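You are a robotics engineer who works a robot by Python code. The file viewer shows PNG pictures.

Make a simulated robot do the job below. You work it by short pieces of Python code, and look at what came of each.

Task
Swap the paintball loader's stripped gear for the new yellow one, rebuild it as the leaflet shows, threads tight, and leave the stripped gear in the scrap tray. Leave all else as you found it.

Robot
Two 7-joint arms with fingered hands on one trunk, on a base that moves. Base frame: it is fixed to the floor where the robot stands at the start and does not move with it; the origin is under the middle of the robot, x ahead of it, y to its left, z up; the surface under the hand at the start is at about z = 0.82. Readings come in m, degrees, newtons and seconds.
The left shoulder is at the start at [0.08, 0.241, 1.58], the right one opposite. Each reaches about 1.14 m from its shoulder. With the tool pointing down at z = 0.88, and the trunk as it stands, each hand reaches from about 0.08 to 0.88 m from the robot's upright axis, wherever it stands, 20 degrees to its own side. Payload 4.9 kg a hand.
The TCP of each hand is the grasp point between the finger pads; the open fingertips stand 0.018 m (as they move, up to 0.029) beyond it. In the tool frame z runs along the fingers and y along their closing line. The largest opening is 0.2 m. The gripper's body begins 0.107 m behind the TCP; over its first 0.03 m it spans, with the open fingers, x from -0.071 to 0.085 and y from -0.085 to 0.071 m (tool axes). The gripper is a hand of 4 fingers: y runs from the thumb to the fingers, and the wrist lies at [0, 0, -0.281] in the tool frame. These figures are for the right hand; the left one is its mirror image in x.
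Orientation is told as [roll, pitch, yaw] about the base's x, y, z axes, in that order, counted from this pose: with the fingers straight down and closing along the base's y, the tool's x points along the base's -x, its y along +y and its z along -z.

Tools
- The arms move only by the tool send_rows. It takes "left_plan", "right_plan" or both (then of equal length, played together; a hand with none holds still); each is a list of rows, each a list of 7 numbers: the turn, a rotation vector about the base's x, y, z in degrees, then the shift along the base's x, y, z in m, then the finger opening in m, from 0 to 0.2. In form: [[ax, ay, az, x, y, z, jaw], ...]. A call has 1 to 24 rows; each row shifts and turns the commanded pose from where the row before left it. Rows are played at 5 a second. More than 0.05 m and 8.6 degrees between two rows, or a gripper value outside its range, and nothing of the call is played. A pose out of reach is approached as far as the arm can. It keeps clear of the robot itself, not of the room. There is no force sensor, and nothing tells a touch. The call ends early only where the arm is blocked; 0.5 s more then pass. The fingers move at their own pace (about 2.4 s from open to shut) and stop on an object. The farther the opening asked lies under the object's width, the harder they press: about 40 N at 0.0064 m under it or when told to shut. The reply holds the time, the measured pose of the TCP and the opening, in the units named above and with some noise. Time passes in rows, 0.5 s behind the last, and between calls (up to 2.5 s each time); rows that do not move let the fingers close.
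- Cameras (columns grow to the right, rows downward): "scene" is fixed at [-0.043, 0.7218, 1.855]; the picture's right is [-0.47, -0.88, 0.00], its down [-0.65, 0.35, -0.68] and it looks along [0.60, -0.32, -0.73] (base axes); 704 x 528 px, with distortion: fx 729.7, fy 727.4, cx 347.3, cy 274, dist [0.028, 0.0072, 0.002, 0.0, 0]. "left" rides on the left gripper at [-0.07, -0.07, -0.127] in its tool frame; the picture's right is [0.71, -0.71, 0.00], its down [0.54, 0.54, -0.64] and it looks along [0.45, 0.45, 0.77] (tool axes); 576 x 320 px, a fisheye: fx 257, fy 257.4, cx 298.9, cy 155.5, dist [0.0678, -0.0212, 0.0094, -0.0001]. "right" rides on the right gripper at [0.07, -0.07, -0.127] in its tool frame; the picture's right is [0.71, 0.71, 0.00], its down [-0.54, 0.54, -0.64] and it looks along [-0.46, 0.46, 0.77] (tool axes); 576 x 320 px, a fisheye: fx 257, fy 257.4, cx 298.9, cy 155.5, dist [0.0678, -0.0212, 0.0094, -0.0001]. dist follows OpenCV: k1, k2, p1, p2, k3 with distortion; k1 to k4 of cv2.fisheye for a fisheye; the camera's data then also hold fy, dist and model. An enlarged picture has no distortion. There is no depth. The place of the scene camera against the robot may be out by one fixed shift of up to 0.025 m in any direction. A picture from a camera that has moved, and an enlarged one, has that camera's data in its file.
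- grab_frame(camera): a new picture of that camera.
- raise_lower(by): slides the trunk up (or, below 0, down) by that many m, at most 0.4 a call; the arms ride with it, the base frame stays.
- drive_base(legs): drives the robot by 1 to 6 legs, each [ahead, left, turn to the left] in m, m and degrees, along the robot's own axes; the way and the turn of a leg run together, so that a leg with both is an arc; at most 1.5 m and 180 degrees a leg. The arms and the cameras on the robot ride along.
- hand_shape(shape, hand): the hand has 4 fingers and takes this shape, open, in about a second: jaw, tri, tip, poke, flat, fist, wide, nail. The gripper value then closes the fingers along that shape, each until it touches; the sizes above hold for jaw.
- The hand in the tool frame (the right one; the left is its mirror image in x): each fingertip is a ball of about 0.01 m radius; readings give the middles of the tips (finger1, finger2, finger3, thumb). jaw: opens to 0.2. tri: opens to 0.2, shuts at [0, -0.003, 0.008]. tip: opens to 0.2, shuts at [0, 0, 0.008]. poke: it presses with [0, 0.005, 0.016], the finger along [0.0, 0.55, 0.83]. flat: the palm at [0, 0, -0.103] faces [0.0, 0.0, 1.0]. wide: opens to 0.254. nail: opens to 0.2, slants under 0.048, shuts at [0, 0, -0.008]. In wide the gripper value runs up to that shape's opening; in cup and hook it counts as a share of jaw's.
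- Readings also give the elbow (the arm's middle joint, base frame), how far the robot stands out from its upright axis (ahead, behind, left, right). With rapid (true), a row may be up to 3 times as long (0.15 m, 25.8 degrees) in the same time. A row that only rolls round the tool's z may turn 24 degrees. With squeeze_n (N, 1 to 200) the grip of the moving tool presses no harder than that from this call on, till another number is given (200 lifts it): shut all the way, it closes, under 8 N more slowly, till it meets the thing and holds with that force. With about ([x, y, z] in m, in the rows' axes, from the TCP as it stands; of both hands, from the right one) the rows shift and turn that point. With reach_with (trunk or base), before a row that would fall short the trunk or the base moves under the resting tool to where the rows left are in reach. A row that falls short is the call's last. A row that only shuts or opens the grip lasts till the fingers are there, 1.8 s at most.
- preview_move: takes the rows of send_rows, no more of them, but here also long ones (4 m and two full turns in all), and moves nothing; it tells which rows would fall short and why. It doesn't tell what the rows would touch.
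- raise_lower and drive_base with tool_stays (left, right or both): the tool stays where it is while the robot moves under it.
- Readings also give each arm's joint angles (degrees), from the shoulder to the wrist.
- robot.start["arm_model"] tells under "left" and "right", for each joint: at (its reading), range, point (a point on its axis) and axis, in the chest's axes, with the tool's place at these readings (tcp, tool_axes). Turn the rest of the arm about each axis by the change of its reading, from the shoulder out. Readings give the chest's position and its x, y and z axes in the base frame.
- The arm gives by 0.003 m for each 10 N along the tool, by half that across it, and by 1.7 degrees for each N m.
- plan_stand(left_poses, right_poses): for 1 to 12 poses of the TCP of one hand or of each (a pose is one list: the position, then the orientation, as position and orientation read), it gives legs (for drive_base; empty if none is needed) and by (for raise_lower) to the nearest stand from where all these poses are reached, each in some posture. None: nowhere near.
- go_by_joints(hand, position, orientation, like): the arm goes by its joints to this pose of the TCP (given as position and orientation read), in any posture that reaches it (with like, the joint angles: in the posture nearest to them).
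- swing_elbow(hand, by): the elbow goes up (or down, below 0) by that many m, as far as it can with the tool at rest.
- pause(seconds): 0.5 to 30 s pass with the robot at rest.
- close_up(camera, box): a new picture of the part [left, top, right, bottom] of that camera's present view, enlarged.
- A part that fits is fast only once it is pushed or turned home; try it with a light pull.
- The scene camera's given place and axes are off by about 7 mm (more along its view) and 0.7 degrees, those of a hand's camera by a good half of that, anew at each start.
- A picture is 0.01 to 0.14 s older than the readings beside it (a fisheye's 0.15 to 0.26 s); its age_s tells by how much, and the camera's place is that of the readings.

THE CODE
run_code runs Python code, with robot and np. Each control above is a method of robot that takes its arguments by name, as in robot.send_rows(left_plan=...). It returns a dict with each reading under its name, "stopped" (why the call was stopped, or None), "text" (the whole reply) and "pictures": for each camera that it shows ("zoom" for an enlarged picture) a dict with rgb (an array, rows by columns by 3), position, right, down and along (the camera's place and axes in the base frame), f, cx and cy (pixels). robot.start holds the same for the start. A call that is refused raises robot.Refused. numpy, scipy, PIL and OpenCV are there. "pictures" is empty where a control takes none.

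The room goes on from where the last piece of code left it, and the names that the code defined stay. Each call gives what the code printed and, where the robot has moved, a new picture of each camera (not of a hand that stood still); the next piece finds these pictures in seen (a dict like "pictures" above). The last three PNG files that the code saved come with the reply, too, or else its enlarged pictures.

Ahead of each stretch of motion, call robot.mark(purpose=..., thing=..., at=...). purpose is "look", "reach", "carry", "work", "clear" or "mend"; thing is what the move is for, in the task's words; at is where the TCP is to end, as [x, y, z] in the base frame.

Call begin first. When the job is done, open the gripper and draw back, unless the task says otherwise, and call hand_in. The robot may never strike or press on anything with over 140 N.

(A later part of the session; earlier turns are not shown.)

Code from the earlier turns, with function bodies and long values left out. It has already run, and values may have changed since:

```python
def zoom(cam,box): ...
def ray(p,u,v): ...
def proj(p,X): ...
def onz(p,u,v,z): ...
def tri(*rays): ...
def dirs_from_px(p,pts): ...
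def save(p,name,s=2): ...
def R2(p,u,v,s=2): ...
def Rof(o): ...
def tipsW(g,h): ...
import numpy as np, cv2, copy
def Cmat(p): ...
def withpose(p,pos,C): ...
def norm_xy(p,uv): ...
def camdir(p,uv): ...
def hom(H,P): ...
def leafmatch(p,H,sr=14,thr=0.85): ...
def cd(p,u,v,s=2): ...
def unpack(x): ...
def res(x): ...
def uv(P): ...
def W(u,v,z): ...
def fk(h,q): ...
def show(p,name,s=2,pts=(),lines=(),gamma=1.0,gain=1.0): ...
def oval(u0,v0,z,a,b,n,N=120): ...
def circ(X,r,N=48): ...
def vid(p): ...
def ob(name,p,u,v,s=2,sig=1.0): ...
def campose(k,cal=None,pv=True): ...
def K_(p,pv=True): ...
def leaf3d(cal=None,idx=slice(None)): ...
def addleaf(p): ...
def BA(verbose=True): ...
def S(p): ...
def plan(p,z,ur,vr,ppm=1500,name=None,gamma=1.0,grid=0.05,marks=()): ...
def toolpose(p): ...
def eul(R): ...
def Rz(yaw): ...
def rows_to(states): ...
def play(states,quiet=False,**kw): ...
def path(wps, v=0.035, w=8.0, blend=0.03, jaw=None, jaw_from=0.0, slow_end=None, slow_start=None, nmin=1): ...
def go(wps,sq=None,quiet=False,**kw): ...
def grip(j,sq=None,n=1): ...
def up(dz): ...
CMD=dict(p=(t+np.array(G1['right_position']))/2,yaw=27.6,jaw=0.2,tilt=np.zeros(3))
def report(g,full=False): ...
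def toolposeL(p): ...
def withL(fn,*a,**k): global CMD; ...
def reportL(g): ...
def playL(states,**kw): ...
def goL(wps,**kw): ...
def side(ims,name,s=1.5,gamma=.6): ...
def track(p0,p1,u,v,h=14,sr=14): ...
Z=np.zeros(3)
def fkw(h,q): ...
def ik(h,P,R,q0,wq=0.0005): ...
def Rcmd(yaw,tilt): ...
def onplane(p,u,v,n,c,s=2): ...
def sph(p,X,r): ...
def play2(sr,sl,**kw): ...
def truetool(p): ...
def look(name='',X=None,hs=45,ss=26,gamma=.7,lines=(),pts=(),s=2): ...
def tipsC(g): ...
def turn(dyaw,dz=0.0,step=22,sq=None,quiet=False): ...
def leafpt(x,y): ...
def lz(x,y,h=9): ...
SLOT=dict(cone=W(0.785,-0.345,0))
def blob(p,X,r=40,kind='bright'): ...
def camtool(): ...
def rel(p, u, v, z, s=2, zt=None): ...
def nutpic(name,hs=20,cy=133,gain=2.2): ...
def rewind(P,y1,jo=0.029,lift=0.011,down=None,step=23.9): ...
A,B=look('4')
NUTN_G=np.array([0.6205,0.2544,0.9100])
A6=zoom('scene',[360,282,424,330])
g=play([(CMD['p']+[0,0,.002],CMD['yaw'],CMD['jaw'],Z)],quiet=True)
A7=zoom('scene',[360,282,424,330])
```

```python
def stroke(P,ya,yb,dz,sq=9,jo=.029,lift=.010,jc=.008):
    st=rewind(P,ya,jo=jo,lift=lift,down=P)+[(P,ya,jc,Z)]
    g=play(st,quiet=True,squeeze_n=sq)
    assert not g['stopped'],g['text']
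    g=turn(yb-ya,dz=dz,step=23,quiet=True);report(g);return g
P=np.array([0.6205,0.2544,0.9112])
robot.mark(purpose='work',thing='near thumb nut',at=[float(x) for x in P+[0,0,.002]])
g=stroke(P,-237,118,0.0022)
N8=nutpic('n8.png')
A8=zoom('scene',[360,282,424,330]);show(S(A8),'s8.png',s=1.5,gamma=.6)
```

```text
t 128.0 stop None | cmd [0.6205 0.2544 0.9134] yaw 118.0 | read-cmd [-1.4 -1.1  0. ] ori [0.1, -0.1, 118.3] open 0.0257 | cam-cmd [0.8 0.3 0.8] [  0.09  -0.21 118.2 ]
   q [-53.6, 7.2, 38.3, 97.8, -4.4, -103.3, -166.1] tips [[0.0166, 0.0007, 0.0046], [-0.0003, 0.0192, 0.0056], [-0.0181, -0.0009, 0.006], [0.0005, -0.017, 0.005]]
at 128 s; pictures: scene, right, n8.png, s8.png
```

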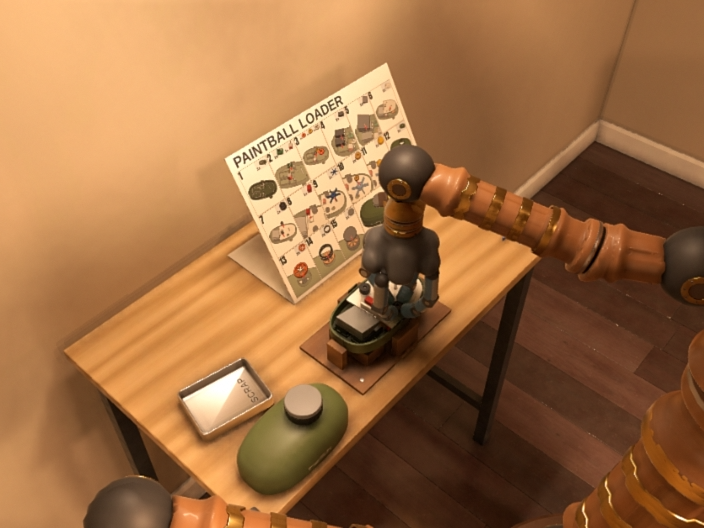

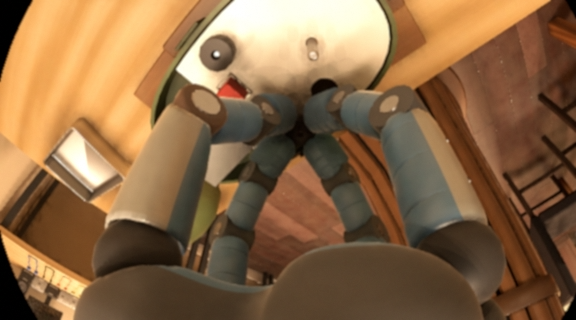

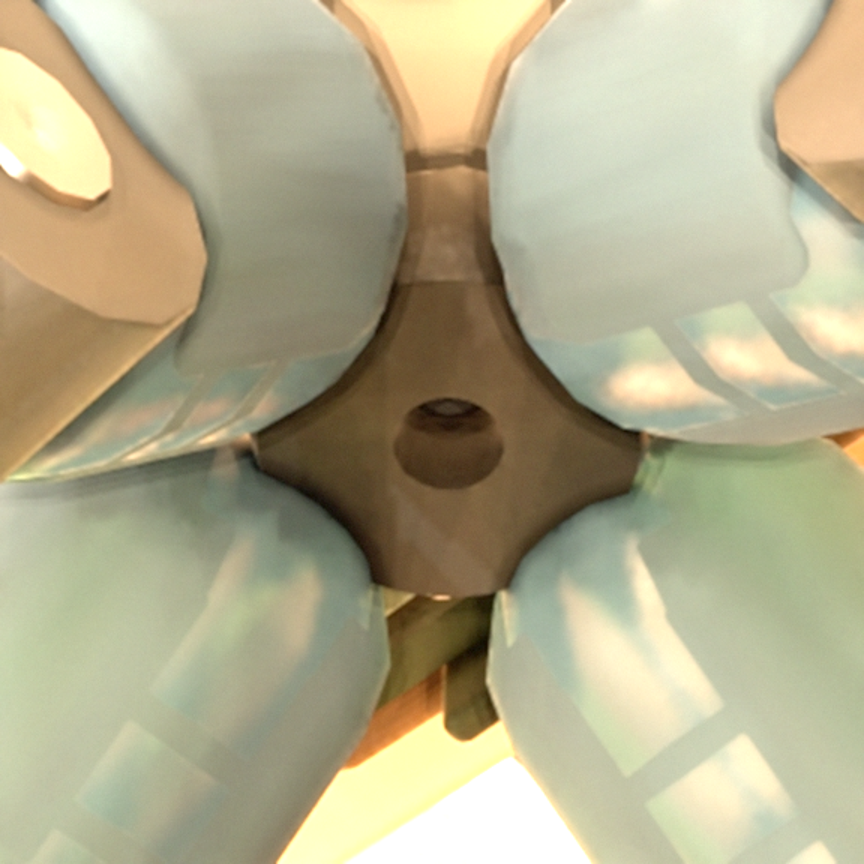

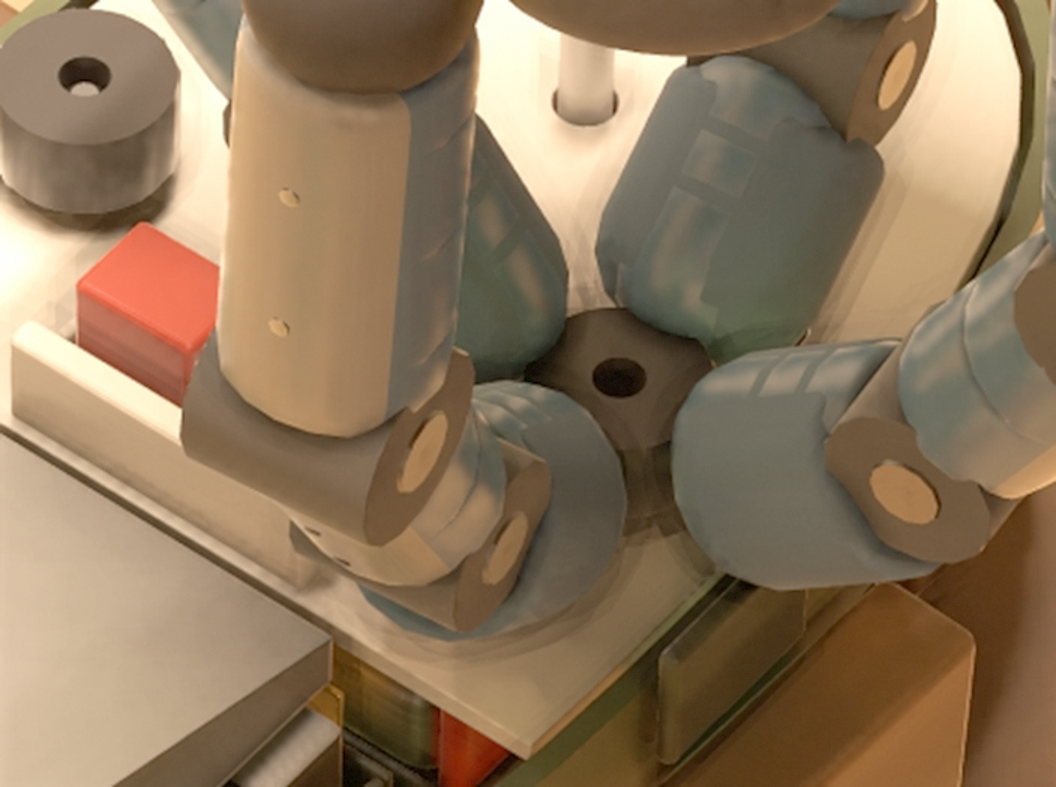

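```python
g=play([(CMD['p']+[0,0,.002],CMD['yaw'],CMD['jaw'],Z)],quiet=True);report(g)
N9=nutpic('n9.png')
A9=zoom('scene',[360,282,424,330]);show(S(A9),'s9.png',s=1.5,gamma=.6)
```

```text
t 128.4 stop None | cmd [0.6205 0.2544 0.9154] yaw 118.0 | read-cmd [-0.7 -0.4  0.7] ori [0.0, -0.3, 118.1] open 0.0255 | cam-cmd [0.2 0.8 2. ] [  0.02  -0.15 118.14]
   q [-53.5, 7.2, 38.3, 98.1, -4.4, -103.5, -165.9] tips [[0.0169, -0.0009, 0.0063], [0.0003, 0.018, 0.0062], [-0.0181, -0.0009, 0.006], [0.0005, -0.017, 0.005]]
at 128 s; pictures: scene, n9.png, s9.png
```

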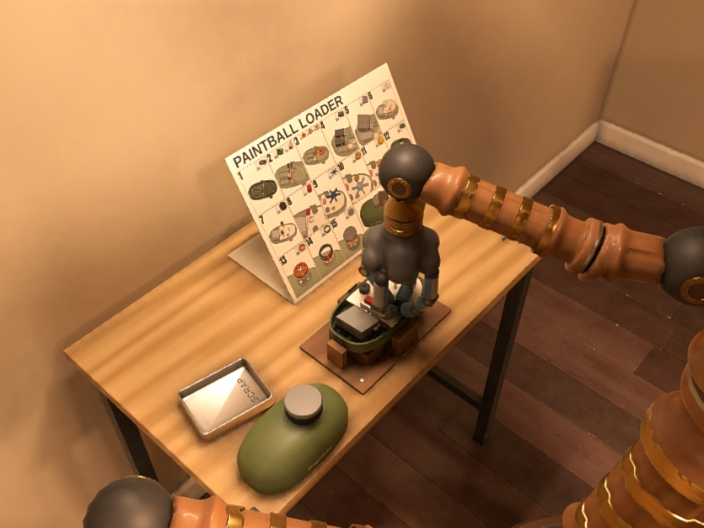

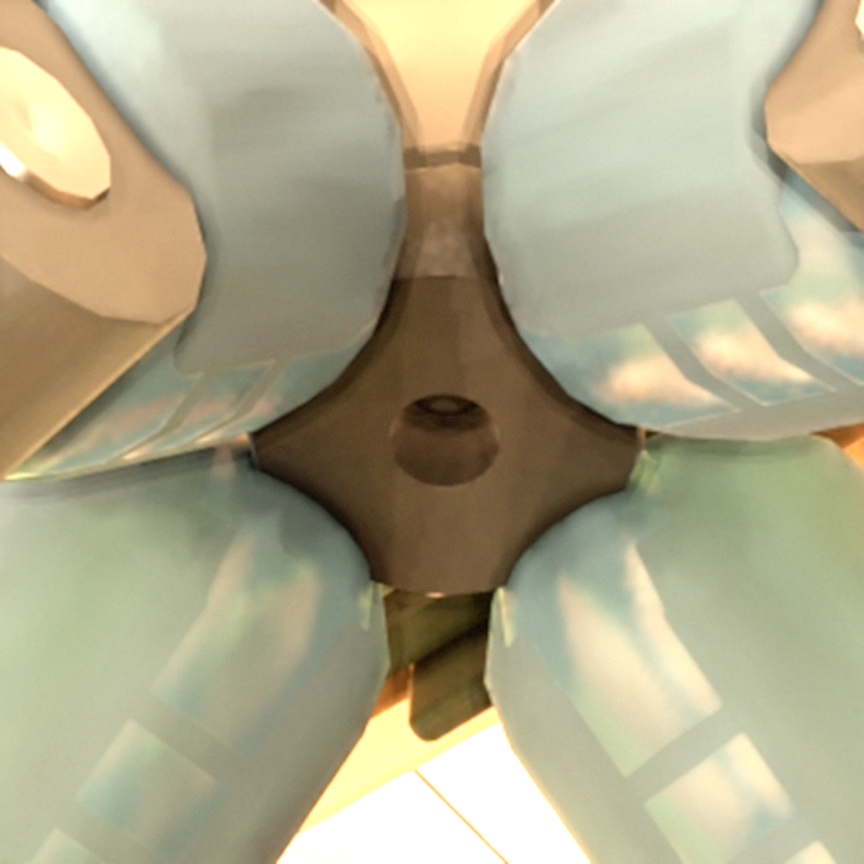

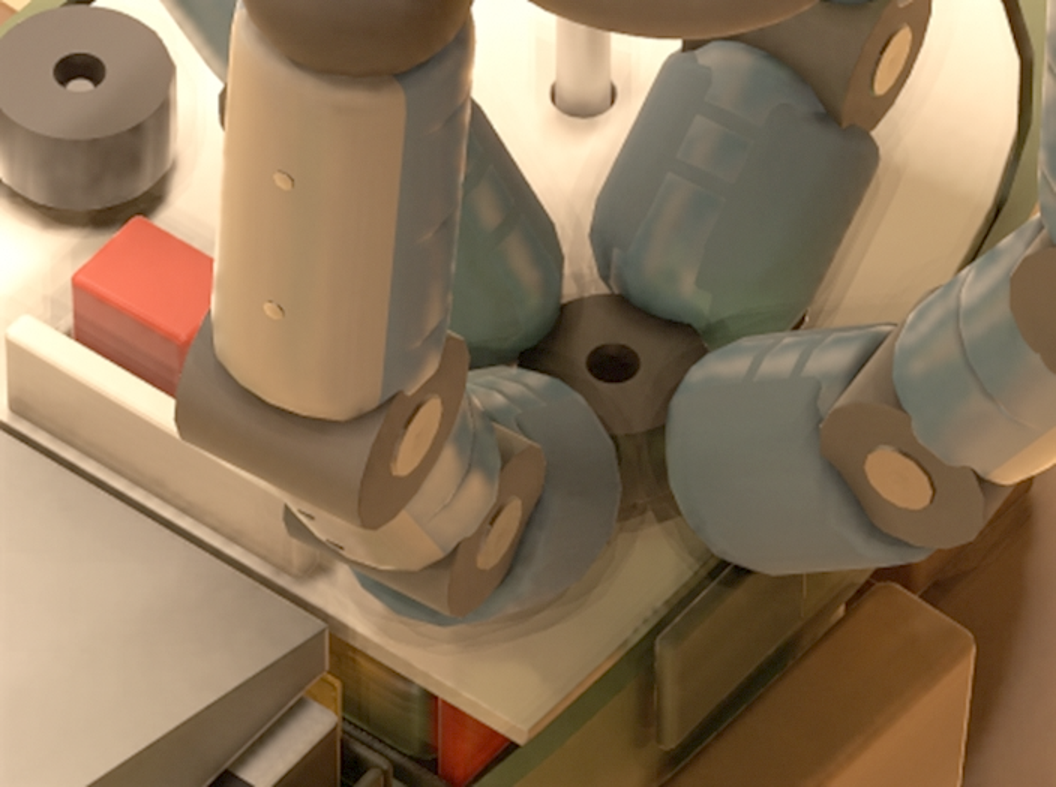

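```python
import cv2
def Kmat(p): return np.array([[p['f'],0,p['cx']],[0,p['f'],p['cy']],[0,0,1.]])
def Rmat(p): return np.array([p['right'],p['down'],p['along']],float)
def warp(p,q):
    H=Kmat(q)@Rmat(q)@Rmat(p).T@np.linalg.inv(Kmat(p));r=dict(q);r['rgb']=cv2.warpPerspective(p['rgb'],H,(q['rgb'].shape[1],q['rgb'].shape[0]),flags=cv2.INTER_CUBIC);return r
A4w=warp(A,A8);show(A4w,'s4w.png',s=1.5,gamma=.6)
```

```text
at 128 s; pictures: s4w.png
```

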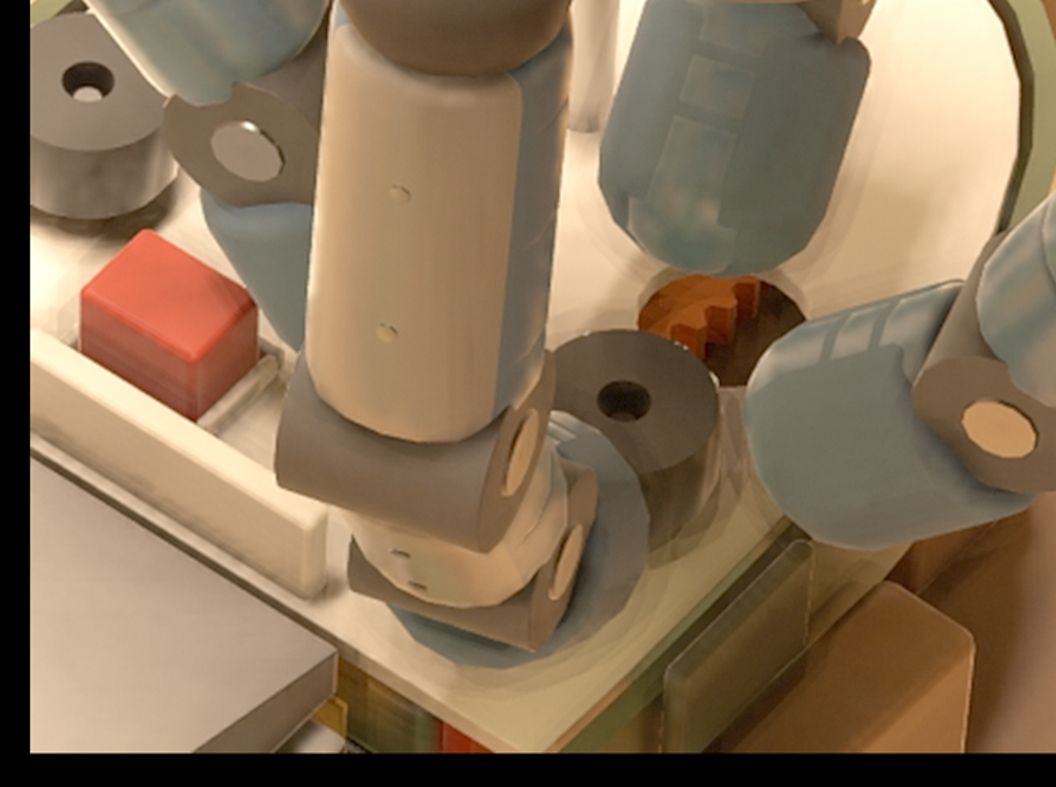

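```python
def stroke(P,ya,yb,dz,sq=9,jo=.029,lift=.010,jc=.008,sink=0.0):
    pre=[]
    if sink:
        pre=[(CMD['p']-[0,0,sink],CMD['yaw'],CMD['jaw'],Z)];keep=CMD['p'].copy();CMD['p']=pre[0][0].copy()
    st=rewind(P,ya,jo=jo,lift=lift,down=P)+[(P,ya,jc,Z)]
    if sink: CMD['p']=keep
    g=play(pre+st,quiet=True,squeeze_n=sq)
    assert not g['stopped'],g['text']
    g=turn(yb-ya,dz=dz,step=23,quiet=True);report(g);return g
P=np.array([0.6205,0.2544,0.9118])
robot.mark(purpose='work',thing='near thumb nut',at=[float(x) for x in P+[0,0,.001]])
g=stroke(P,-237,118,0.0012,sink=0.0042)
N10=nutpic('n10.png')
A10=zoom('scene',[360,282,424,330]);show(S(A10),'s10.png',s=1.5,gamma=.6)
```

```text
t 137.5 stop None | cmd [0.6205 0.2544 0.913 ] yaw 118.0 | read-cmd [-2.5 -0.6  0.2] ori [0.1, 0.0, 118.3] open 0.0257 | cam-cmd [-0.4 -0.5  1.2] [  0.02  -0.04 118.31]
   q [-53.6, 7.2, 38.3, 97.8, -4.5, -103.3, -166.2] tips [[0.0169, -0.0009, 0.0063], [-0.001, 0.0189, 0.0059], [-0.0181, -0.0009, 0.006], [0.0005, -0.017, 0.005]]
at 138 s; pictures: scene, n10.png, s10.png
```

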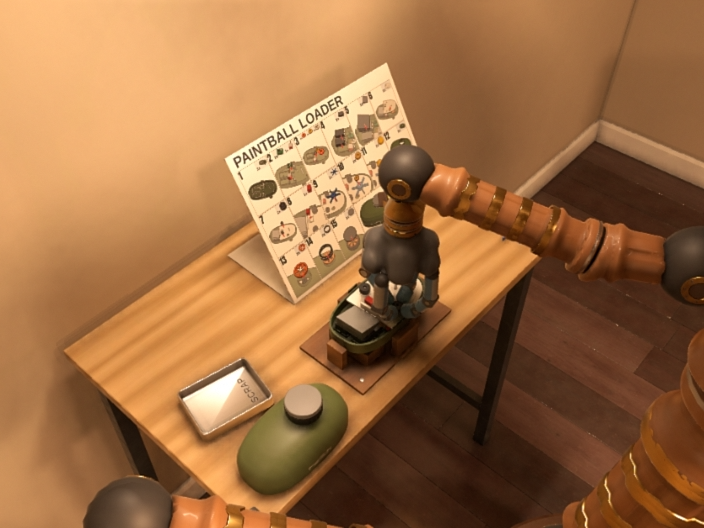

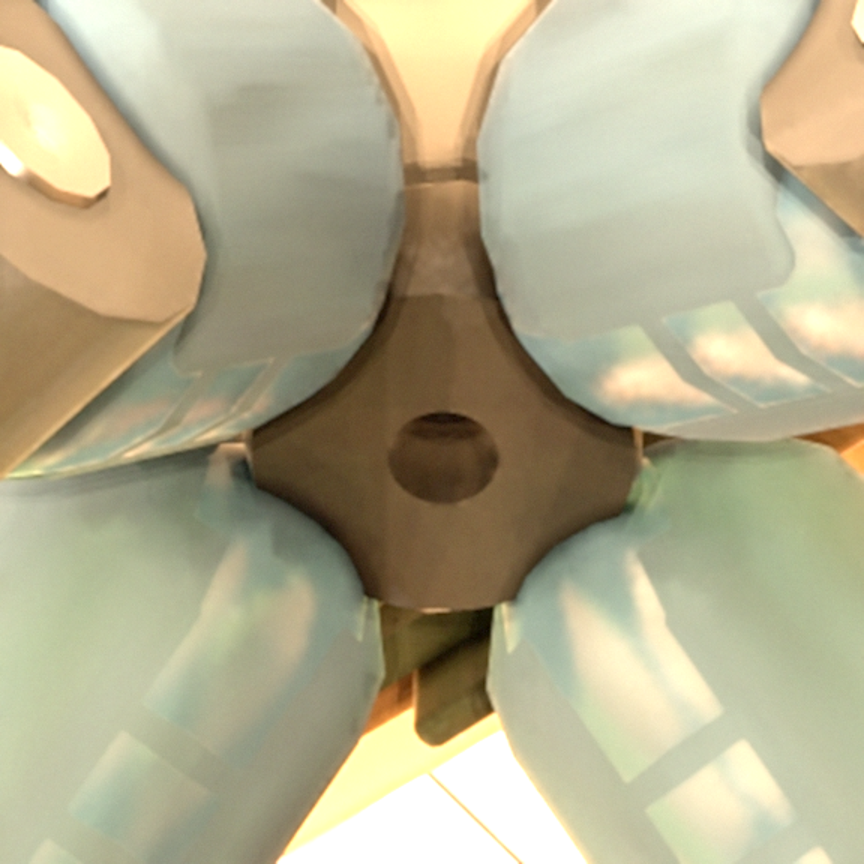

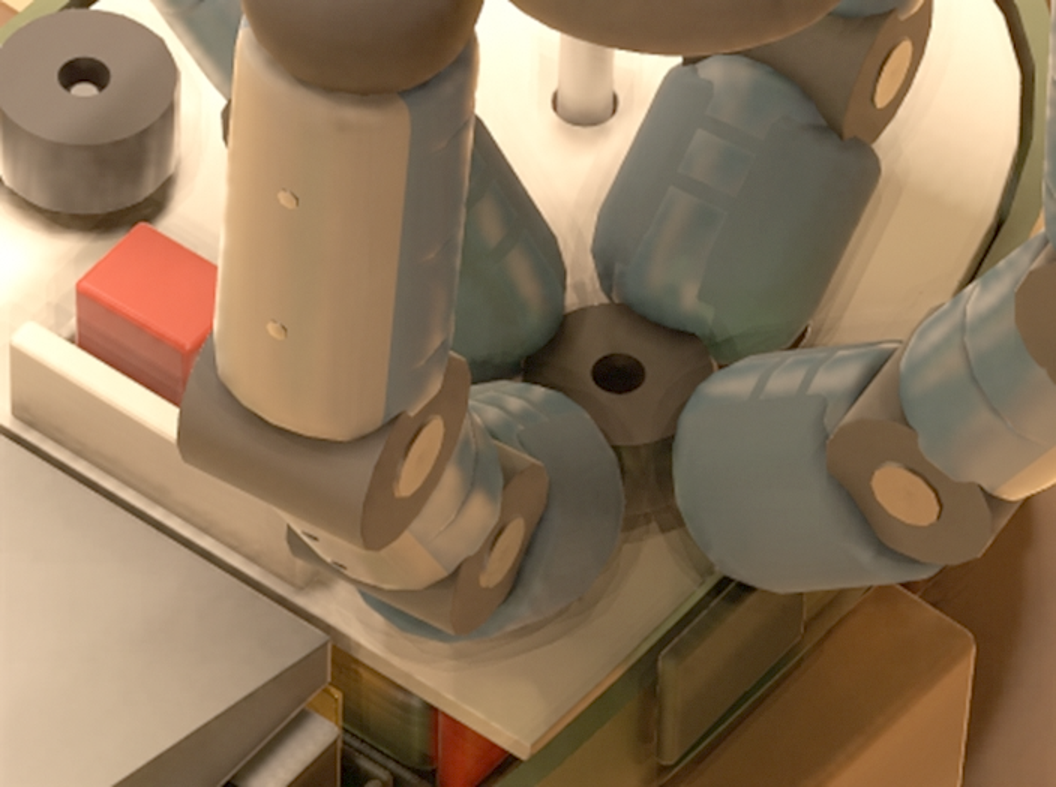

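```python
def mt(ref,cur,x,y,h=22,R=30):
    x,y=int(x/1.5),int(y/1.5);a=cv2.cvtColor(ref['rgb'],cv2.COLOR_RGB2GRAY).astype(np.float32);b=cv2.cvtColor(cur['rgb'],cv2.COLOR_RGB2GRAY).astype(np.float32)
    T=a[y-h:y+h,x-h:x+h];x0,y0=max(x-h-R,0),max(y-h-R,0);r=cv2.matchTemplate(b[y0:y+h+R,x0:x+h+R],T,cv2.TM_CCOEFF_NORMED)
    j,i=np.unravel_index(r.argmax(),r.shape);f=lambda m,c,p:(m-p)/(2*(m-2*c+p))
    dx=f(*r[j,i-1:i+2]) if 0<i<r.shape[1]-1 else 0;dy=f(*r[j-1:j+2,i]) if 0<j<r.shape[0]-1 else 0
    return np.array([(x0+i+dx-(x-h))*1.5,(y0+j+dy-(y-h))*1.5,r.max()])
for a in (A6,A7,A8,A9,A10): print(mt(A6,a,325,670).round(2),mt(A6,a,620,397,h=20).round(2))
NT=4
def nstate(a):
    l=mt(A6,a,325,670);n=mt(A6,a,620,397,h=20,R=60);return -l[1]/5.6,(-n[1]+l[1]*1.2)/5.6+1.5,l[2],n[2]
print(nstate(A10))
for k in range(2):
    P=np.array([0.6205,0.2544,0.9118+0.0004*k]);robot.mark(purpose='work',thing='near thumb nut',at=[float(x) for x in P+[0,0,.0008]])
    g=stroke(P,-237,118,0.0008,sink=0.0015);NT+=1
    a=zoom('scene',[360,282,424,330]);s=nstate(a);print(NT,np.round(s,2))
    if s[0]<0.5: break
show(S(a),'s11.png',s=1.5,gamma=.6)
```

```text
[ 0.01 -0.01  1.  ] [-0.02  0.    1.  ]
[ 0.21 -7.81  0.99] [-1.25 -9.89  0.97]
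[ -1.06 -12.64   0.98] [ -2.81 -19.81   0.98]
[ -5.39 -24.48   0.97] [ -9.01 -34.44   0.98]
[ -2.52 -12.14   0.99] [ -3.65 -23.98   0.97]
(np.float64(2.16831089529608), np.float64(3.180303638950656), np.float64(0.9859269857406616), np.float64(0.9708805680274963))
t 146.6 stop None | cmd [0.6205 0.2544 0.9126] yaw 118.0 | read-cmd [-1.5  0.2  1.6] ori [0.1, 0.2, 118.3] open 0.0222 | cam-cmd [-1.5 -0.2  2.7] [  0.15   0.11 118.38]
   q [-54.6, 7.5, 39.4, 97.7, -5.0, -103.5, -166.4] tips [[0.0141, -0.0003, 0.0053], [0.0002, 0.0161, 0.0049], [-0.0163, -0.0006, 0.0054], [0.0004, -0.015, 0.0045]]
5 [0.21 3.57 0.99 0.67]
at 147 s; pictures: scene, right, s11.png
```

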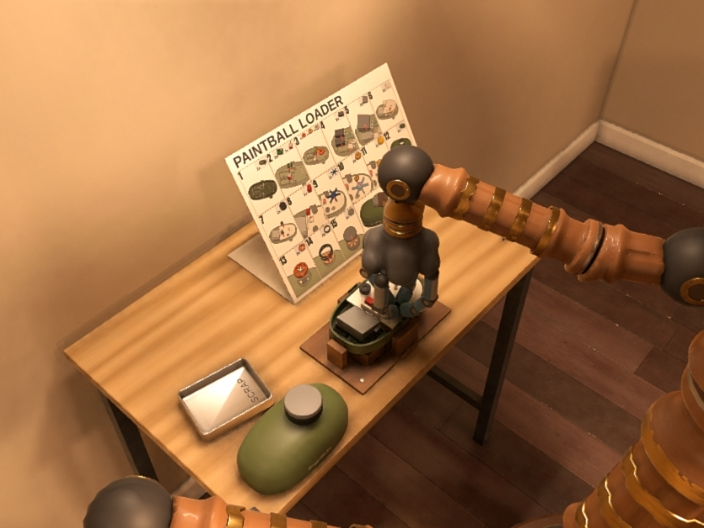

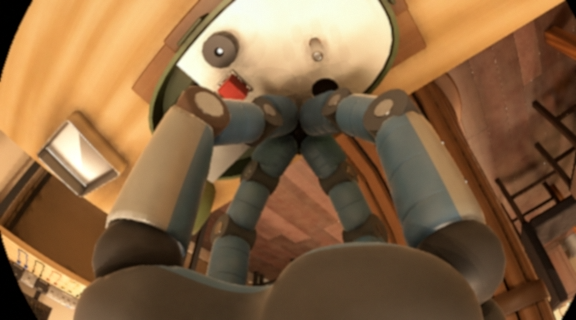

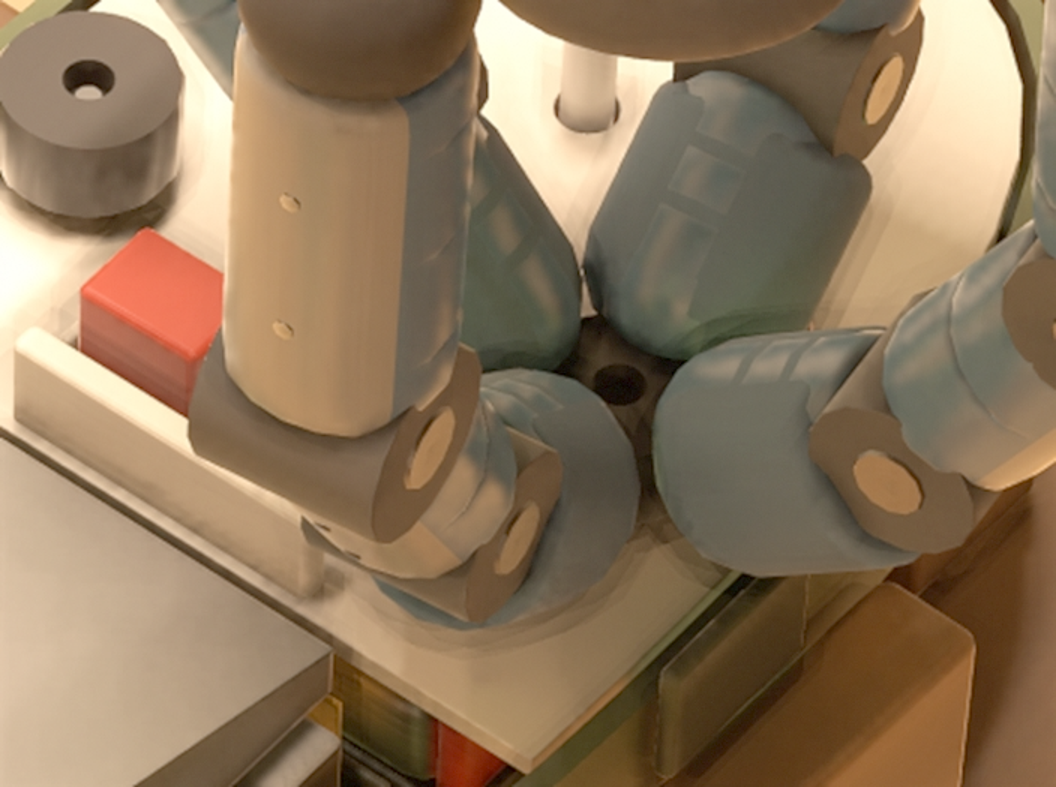

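```python
N11=nutpic('n11.png')
A,B=look('11')
```

```text
at 147 s; pictures: n11.png, s11.png, h11.png
```

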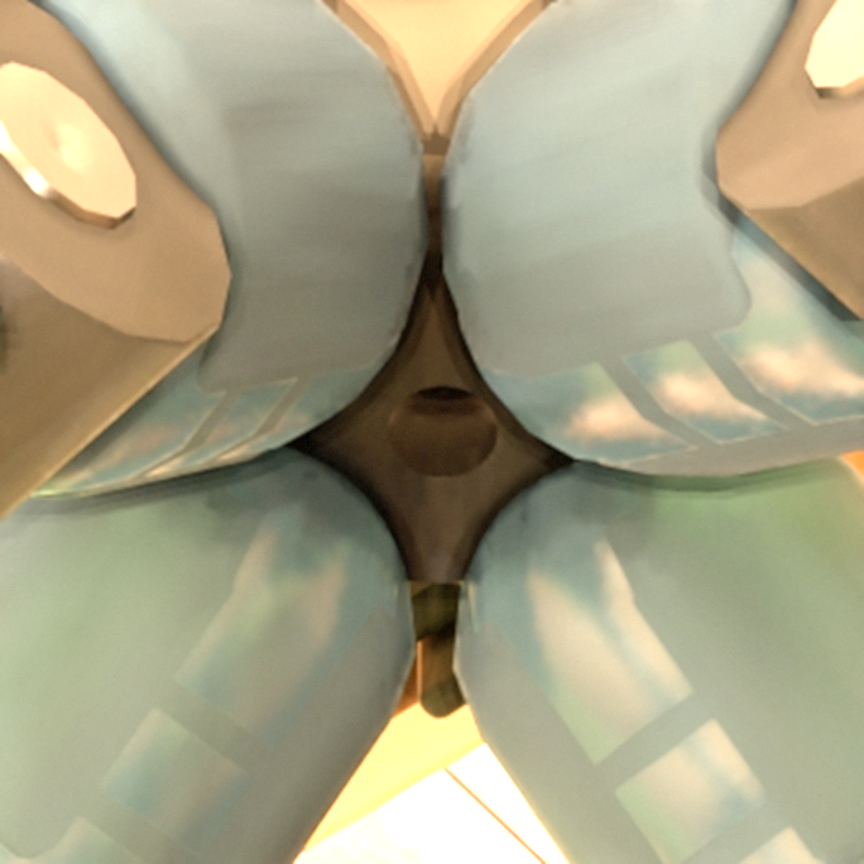

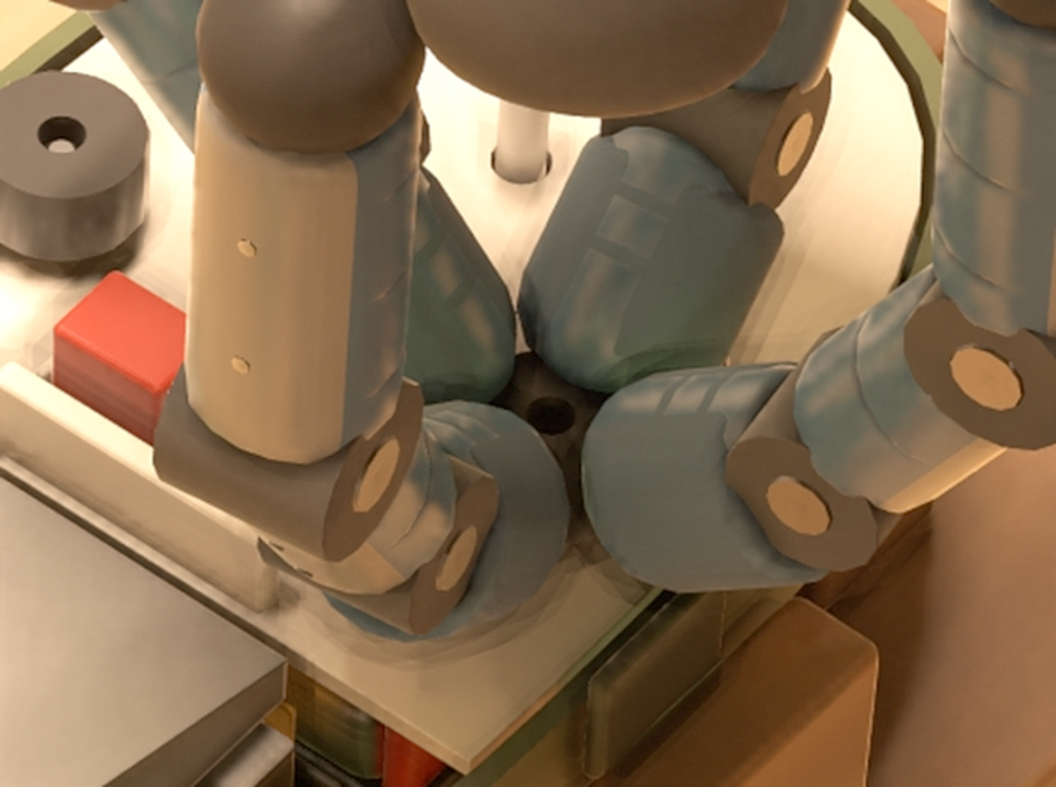

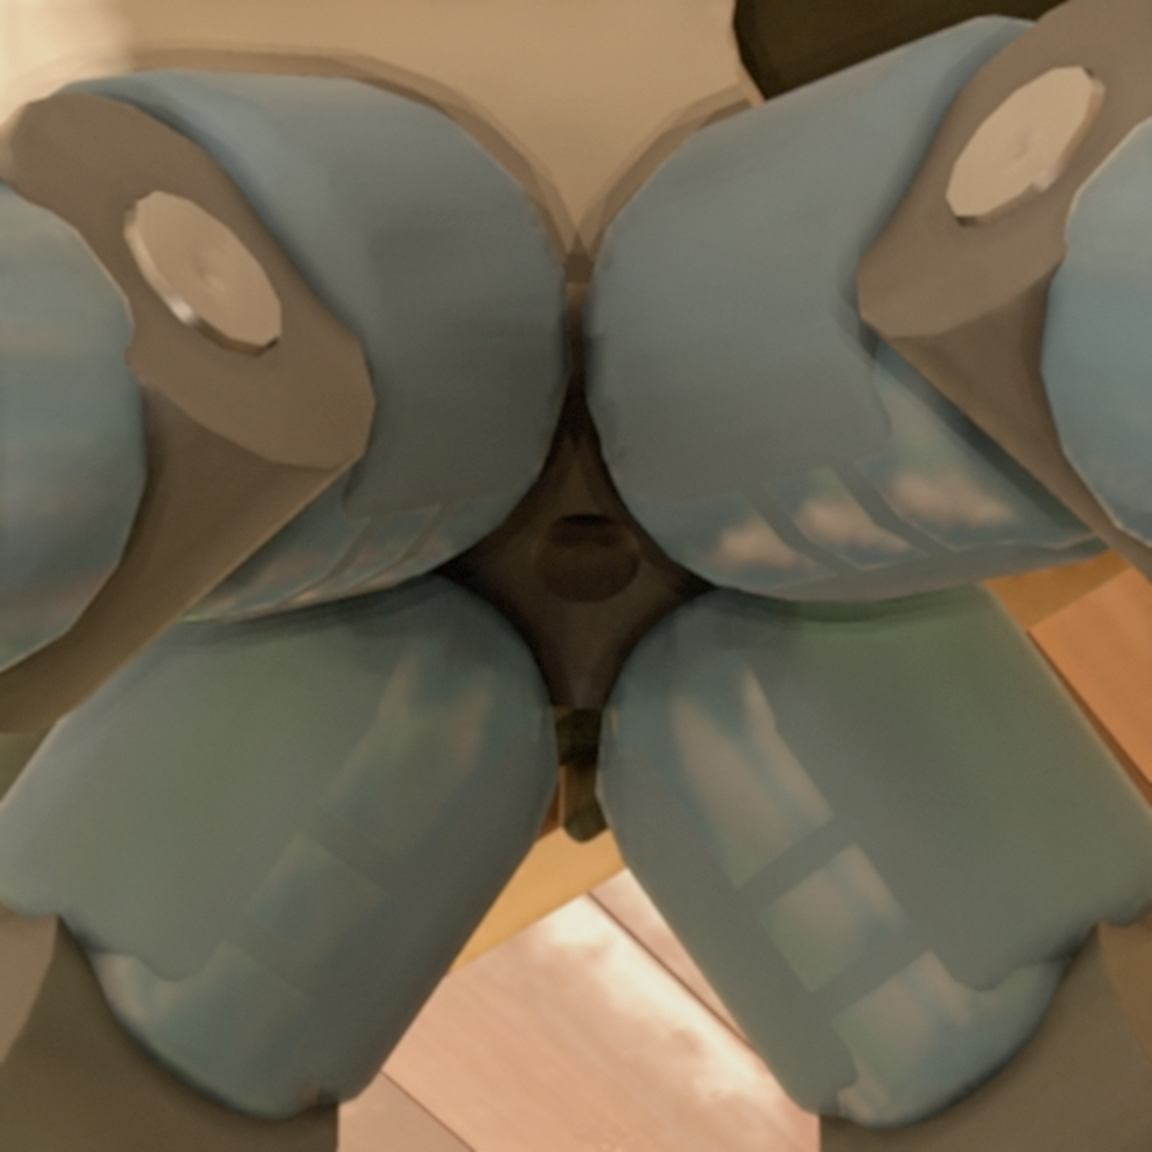

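```python
P=np.array([0.6205,0.2544,0.9108]);robot.mark(purpose='work',thing='near thumb nut',at=[float(x) for x in P+[0,0,.004]])
st=rewind(P,40,jo=.029,lift=.008,down=P)+[(P,40,.008,Z)]
g=play(st,quiet=True,squeeze_n=6);report(g)
N12=nutpic('n12.png')
a=zoom('scene',[360,282,424,330]);print(np.round(nstate(a),2));show(S(a),'s12.png',s=1.5,gamma=.6)
```

```text
t 150.0 stop None | cmd [0.6205 0.2544 0.9108] yaw 40.0 | read-cmd [-1.2 -1.9  0.7] ori [-0.1, 0.4, 40.1] open 0.0241 | cam-cmd [-0.  -0.6  1.4] [-0.    0.36 40.08]
   q [-60.9, 8.2, 47.0, 97.3, -6.2, -102.9, -89.5] tips [[0.0182, -0.0001, 0.007], [0.0001, 0.0187, 0.0062], [-0.0175, -0.0006, 0.0054], [-0.0007, -0.0174, 0.0059]]
[0.18 5.44 0.98 0.94]
at 150 s; pictures: scene, right, n12.png, s12.png
```

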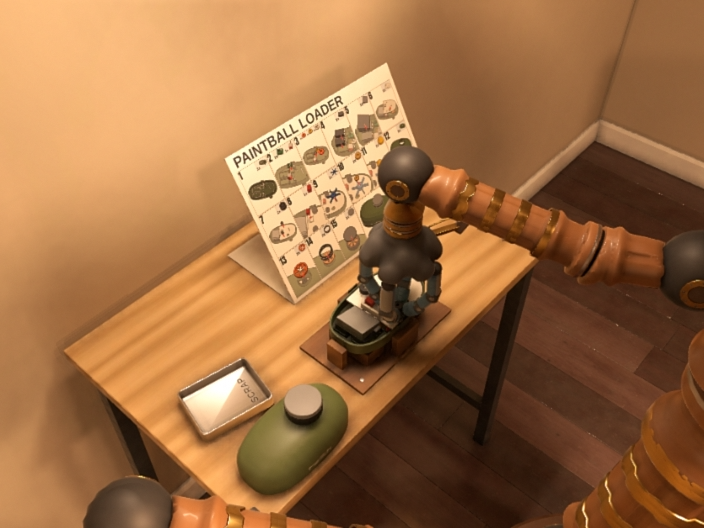

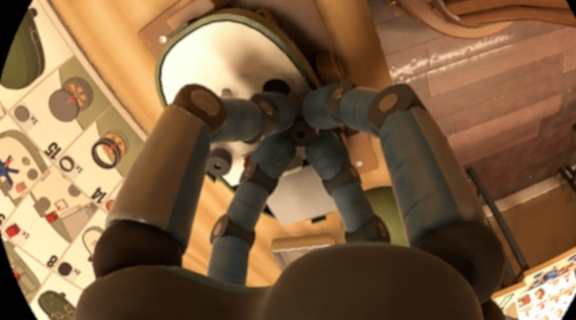

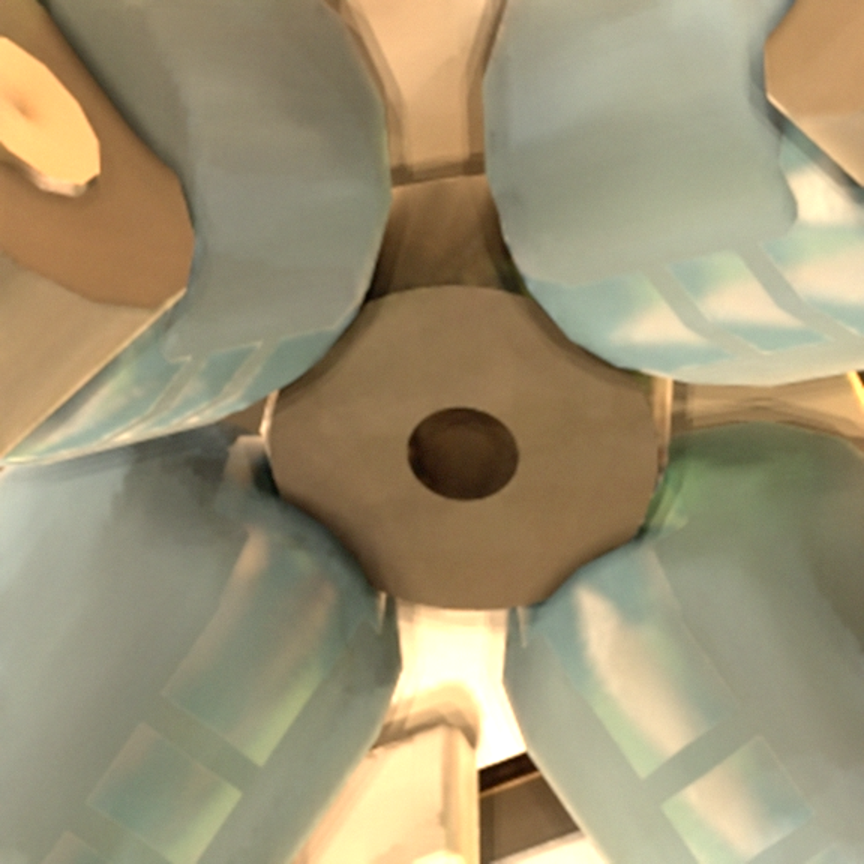

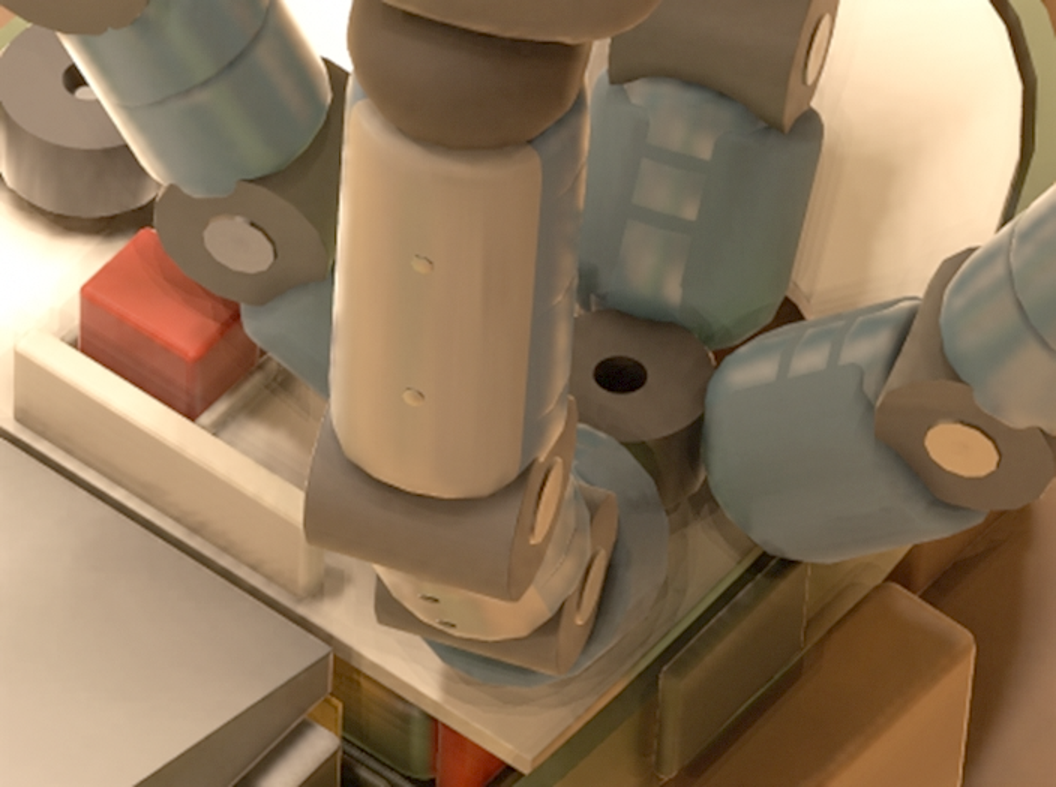

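```python
SLOT['nutn']=W(0.745,-0.285,0.8378) if 'SLOT' in globals() else None
print(SLOT)
T=np.array(SLOT['nutn']);robot.mark(purpose='carry',thing='near thumb nut',at=[float(x) for x in T])
p0=CMD['p'].copy()
g=play([(p0+[0,0,.004],44,.008,Z),(p0+[0,0,.009],46,.008,Z),(p0+[0,0,.016],46,.008,Z)],quiet=True);report(g)
a=zoom('scene',[360,282,424,330]);print(np.round(nstate(a),2));show(S(a),'s13.png',s=1.5,gamma=.6)
N13=nutpic('n13.png',gain=1.6)
```

```text
{'cone': array([ 0.8554, -0.0602,  0.    ]), 'pad': array([ 0.736 , -0.0976,  0.    ]), 'nutn': array([ 0.7975, -0.0172,  0.8378])}
t 151.2 stop None | cmd [0.6205 0.2544 0.9268] yaw 46.0 | read-cmd [-0.5 -0.9  0.3] ori [-0.1, 0.4, 46.1] open 0.0242 | cam-cmd [1.2 0.6 0.2] [-0.13  0.27 46.05]
   q [-59.8, 8.6, 45.8, 99.0, -6.5, -105.1, -95.7] tips [[0.0182, -0.0001, 0.007], [-0.0007, 0.0187, 0.0071], [-0.0182, 0.0, 0.0063], [0.0, -0.0181, 0.0063]]
[ 0.2  -2.18  0.98  0.56]
at 151 s; pictures: scene, right, s13.png, n13.png
```

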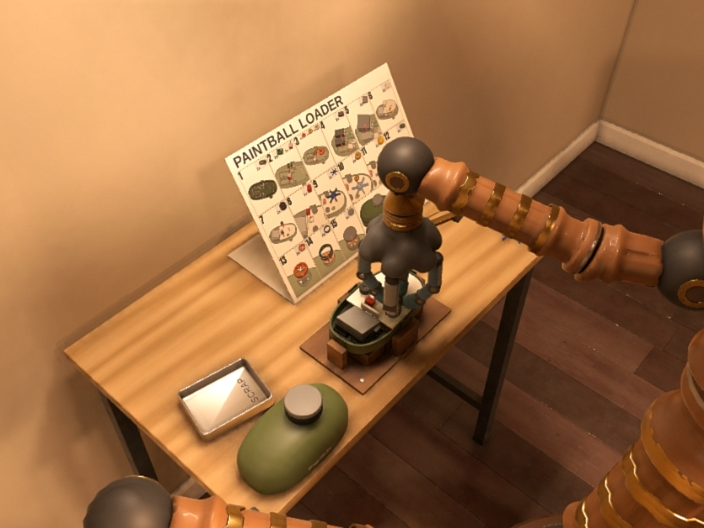

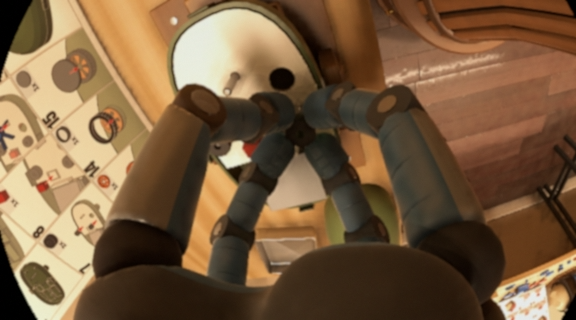

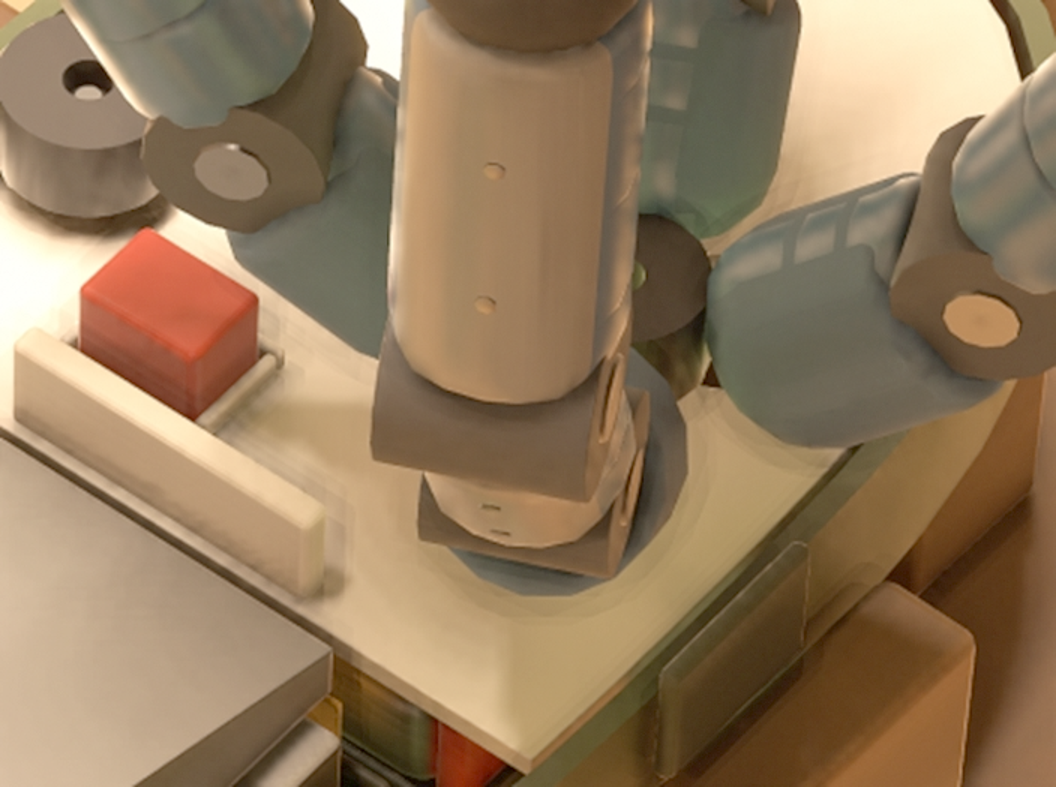

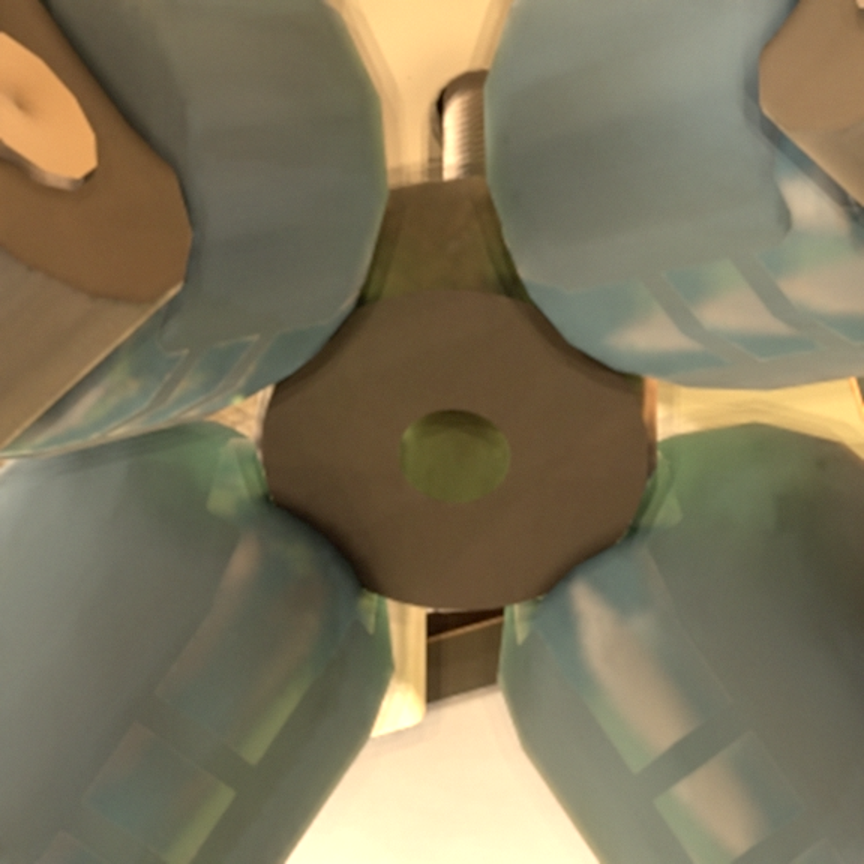

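```python
wp=[(CMD['p']+[0,0,.022],42),(W(0.72,-0.15,0.945),-5),(T+[0,0,.045],-45),(T+[0,0,.004],-48)]
st=path(wp,v=.035,w=8,slow_end=0.008)
print(len(st),robot.preview_move(right_plan=rows_to(st))['text'][:200])
g=play(st,quiet=True);report(g)
A,B=look('14')
```

```text
15 every row is in reach
right fingertips at the last pose, as now bent (base frame): [[0.783, -0.004, 0.835], [0.811, -0.005, 0.835], [0.809, -0.031, 0.836], [0.784, -0.03, 0.836]]
t 154.6 stop None | cmd [ 0.7975 -0.0172  0.8418] yaw -48.0 | read-cmd [-1.1 -0.4  1.4] ori [-0.3, 0.0, -47.8] open 0.0231 | cam-cmd [ 1.  -2.1  1.9] [ -0.33   0.06 -47.59]
   q [-35.7, 19.5, 71.2, 83.7, -18.5, -90.3, -49.1] tips [[0.0182, -0.0009, 0.0068], [0.0, 0.0199, 0.0061], [-0.0182, 0.0, 0.0063], [0.0, -0.0181, 0.0063]]
at 155 s; pictures: scene, right, s14.png, h14.png
```

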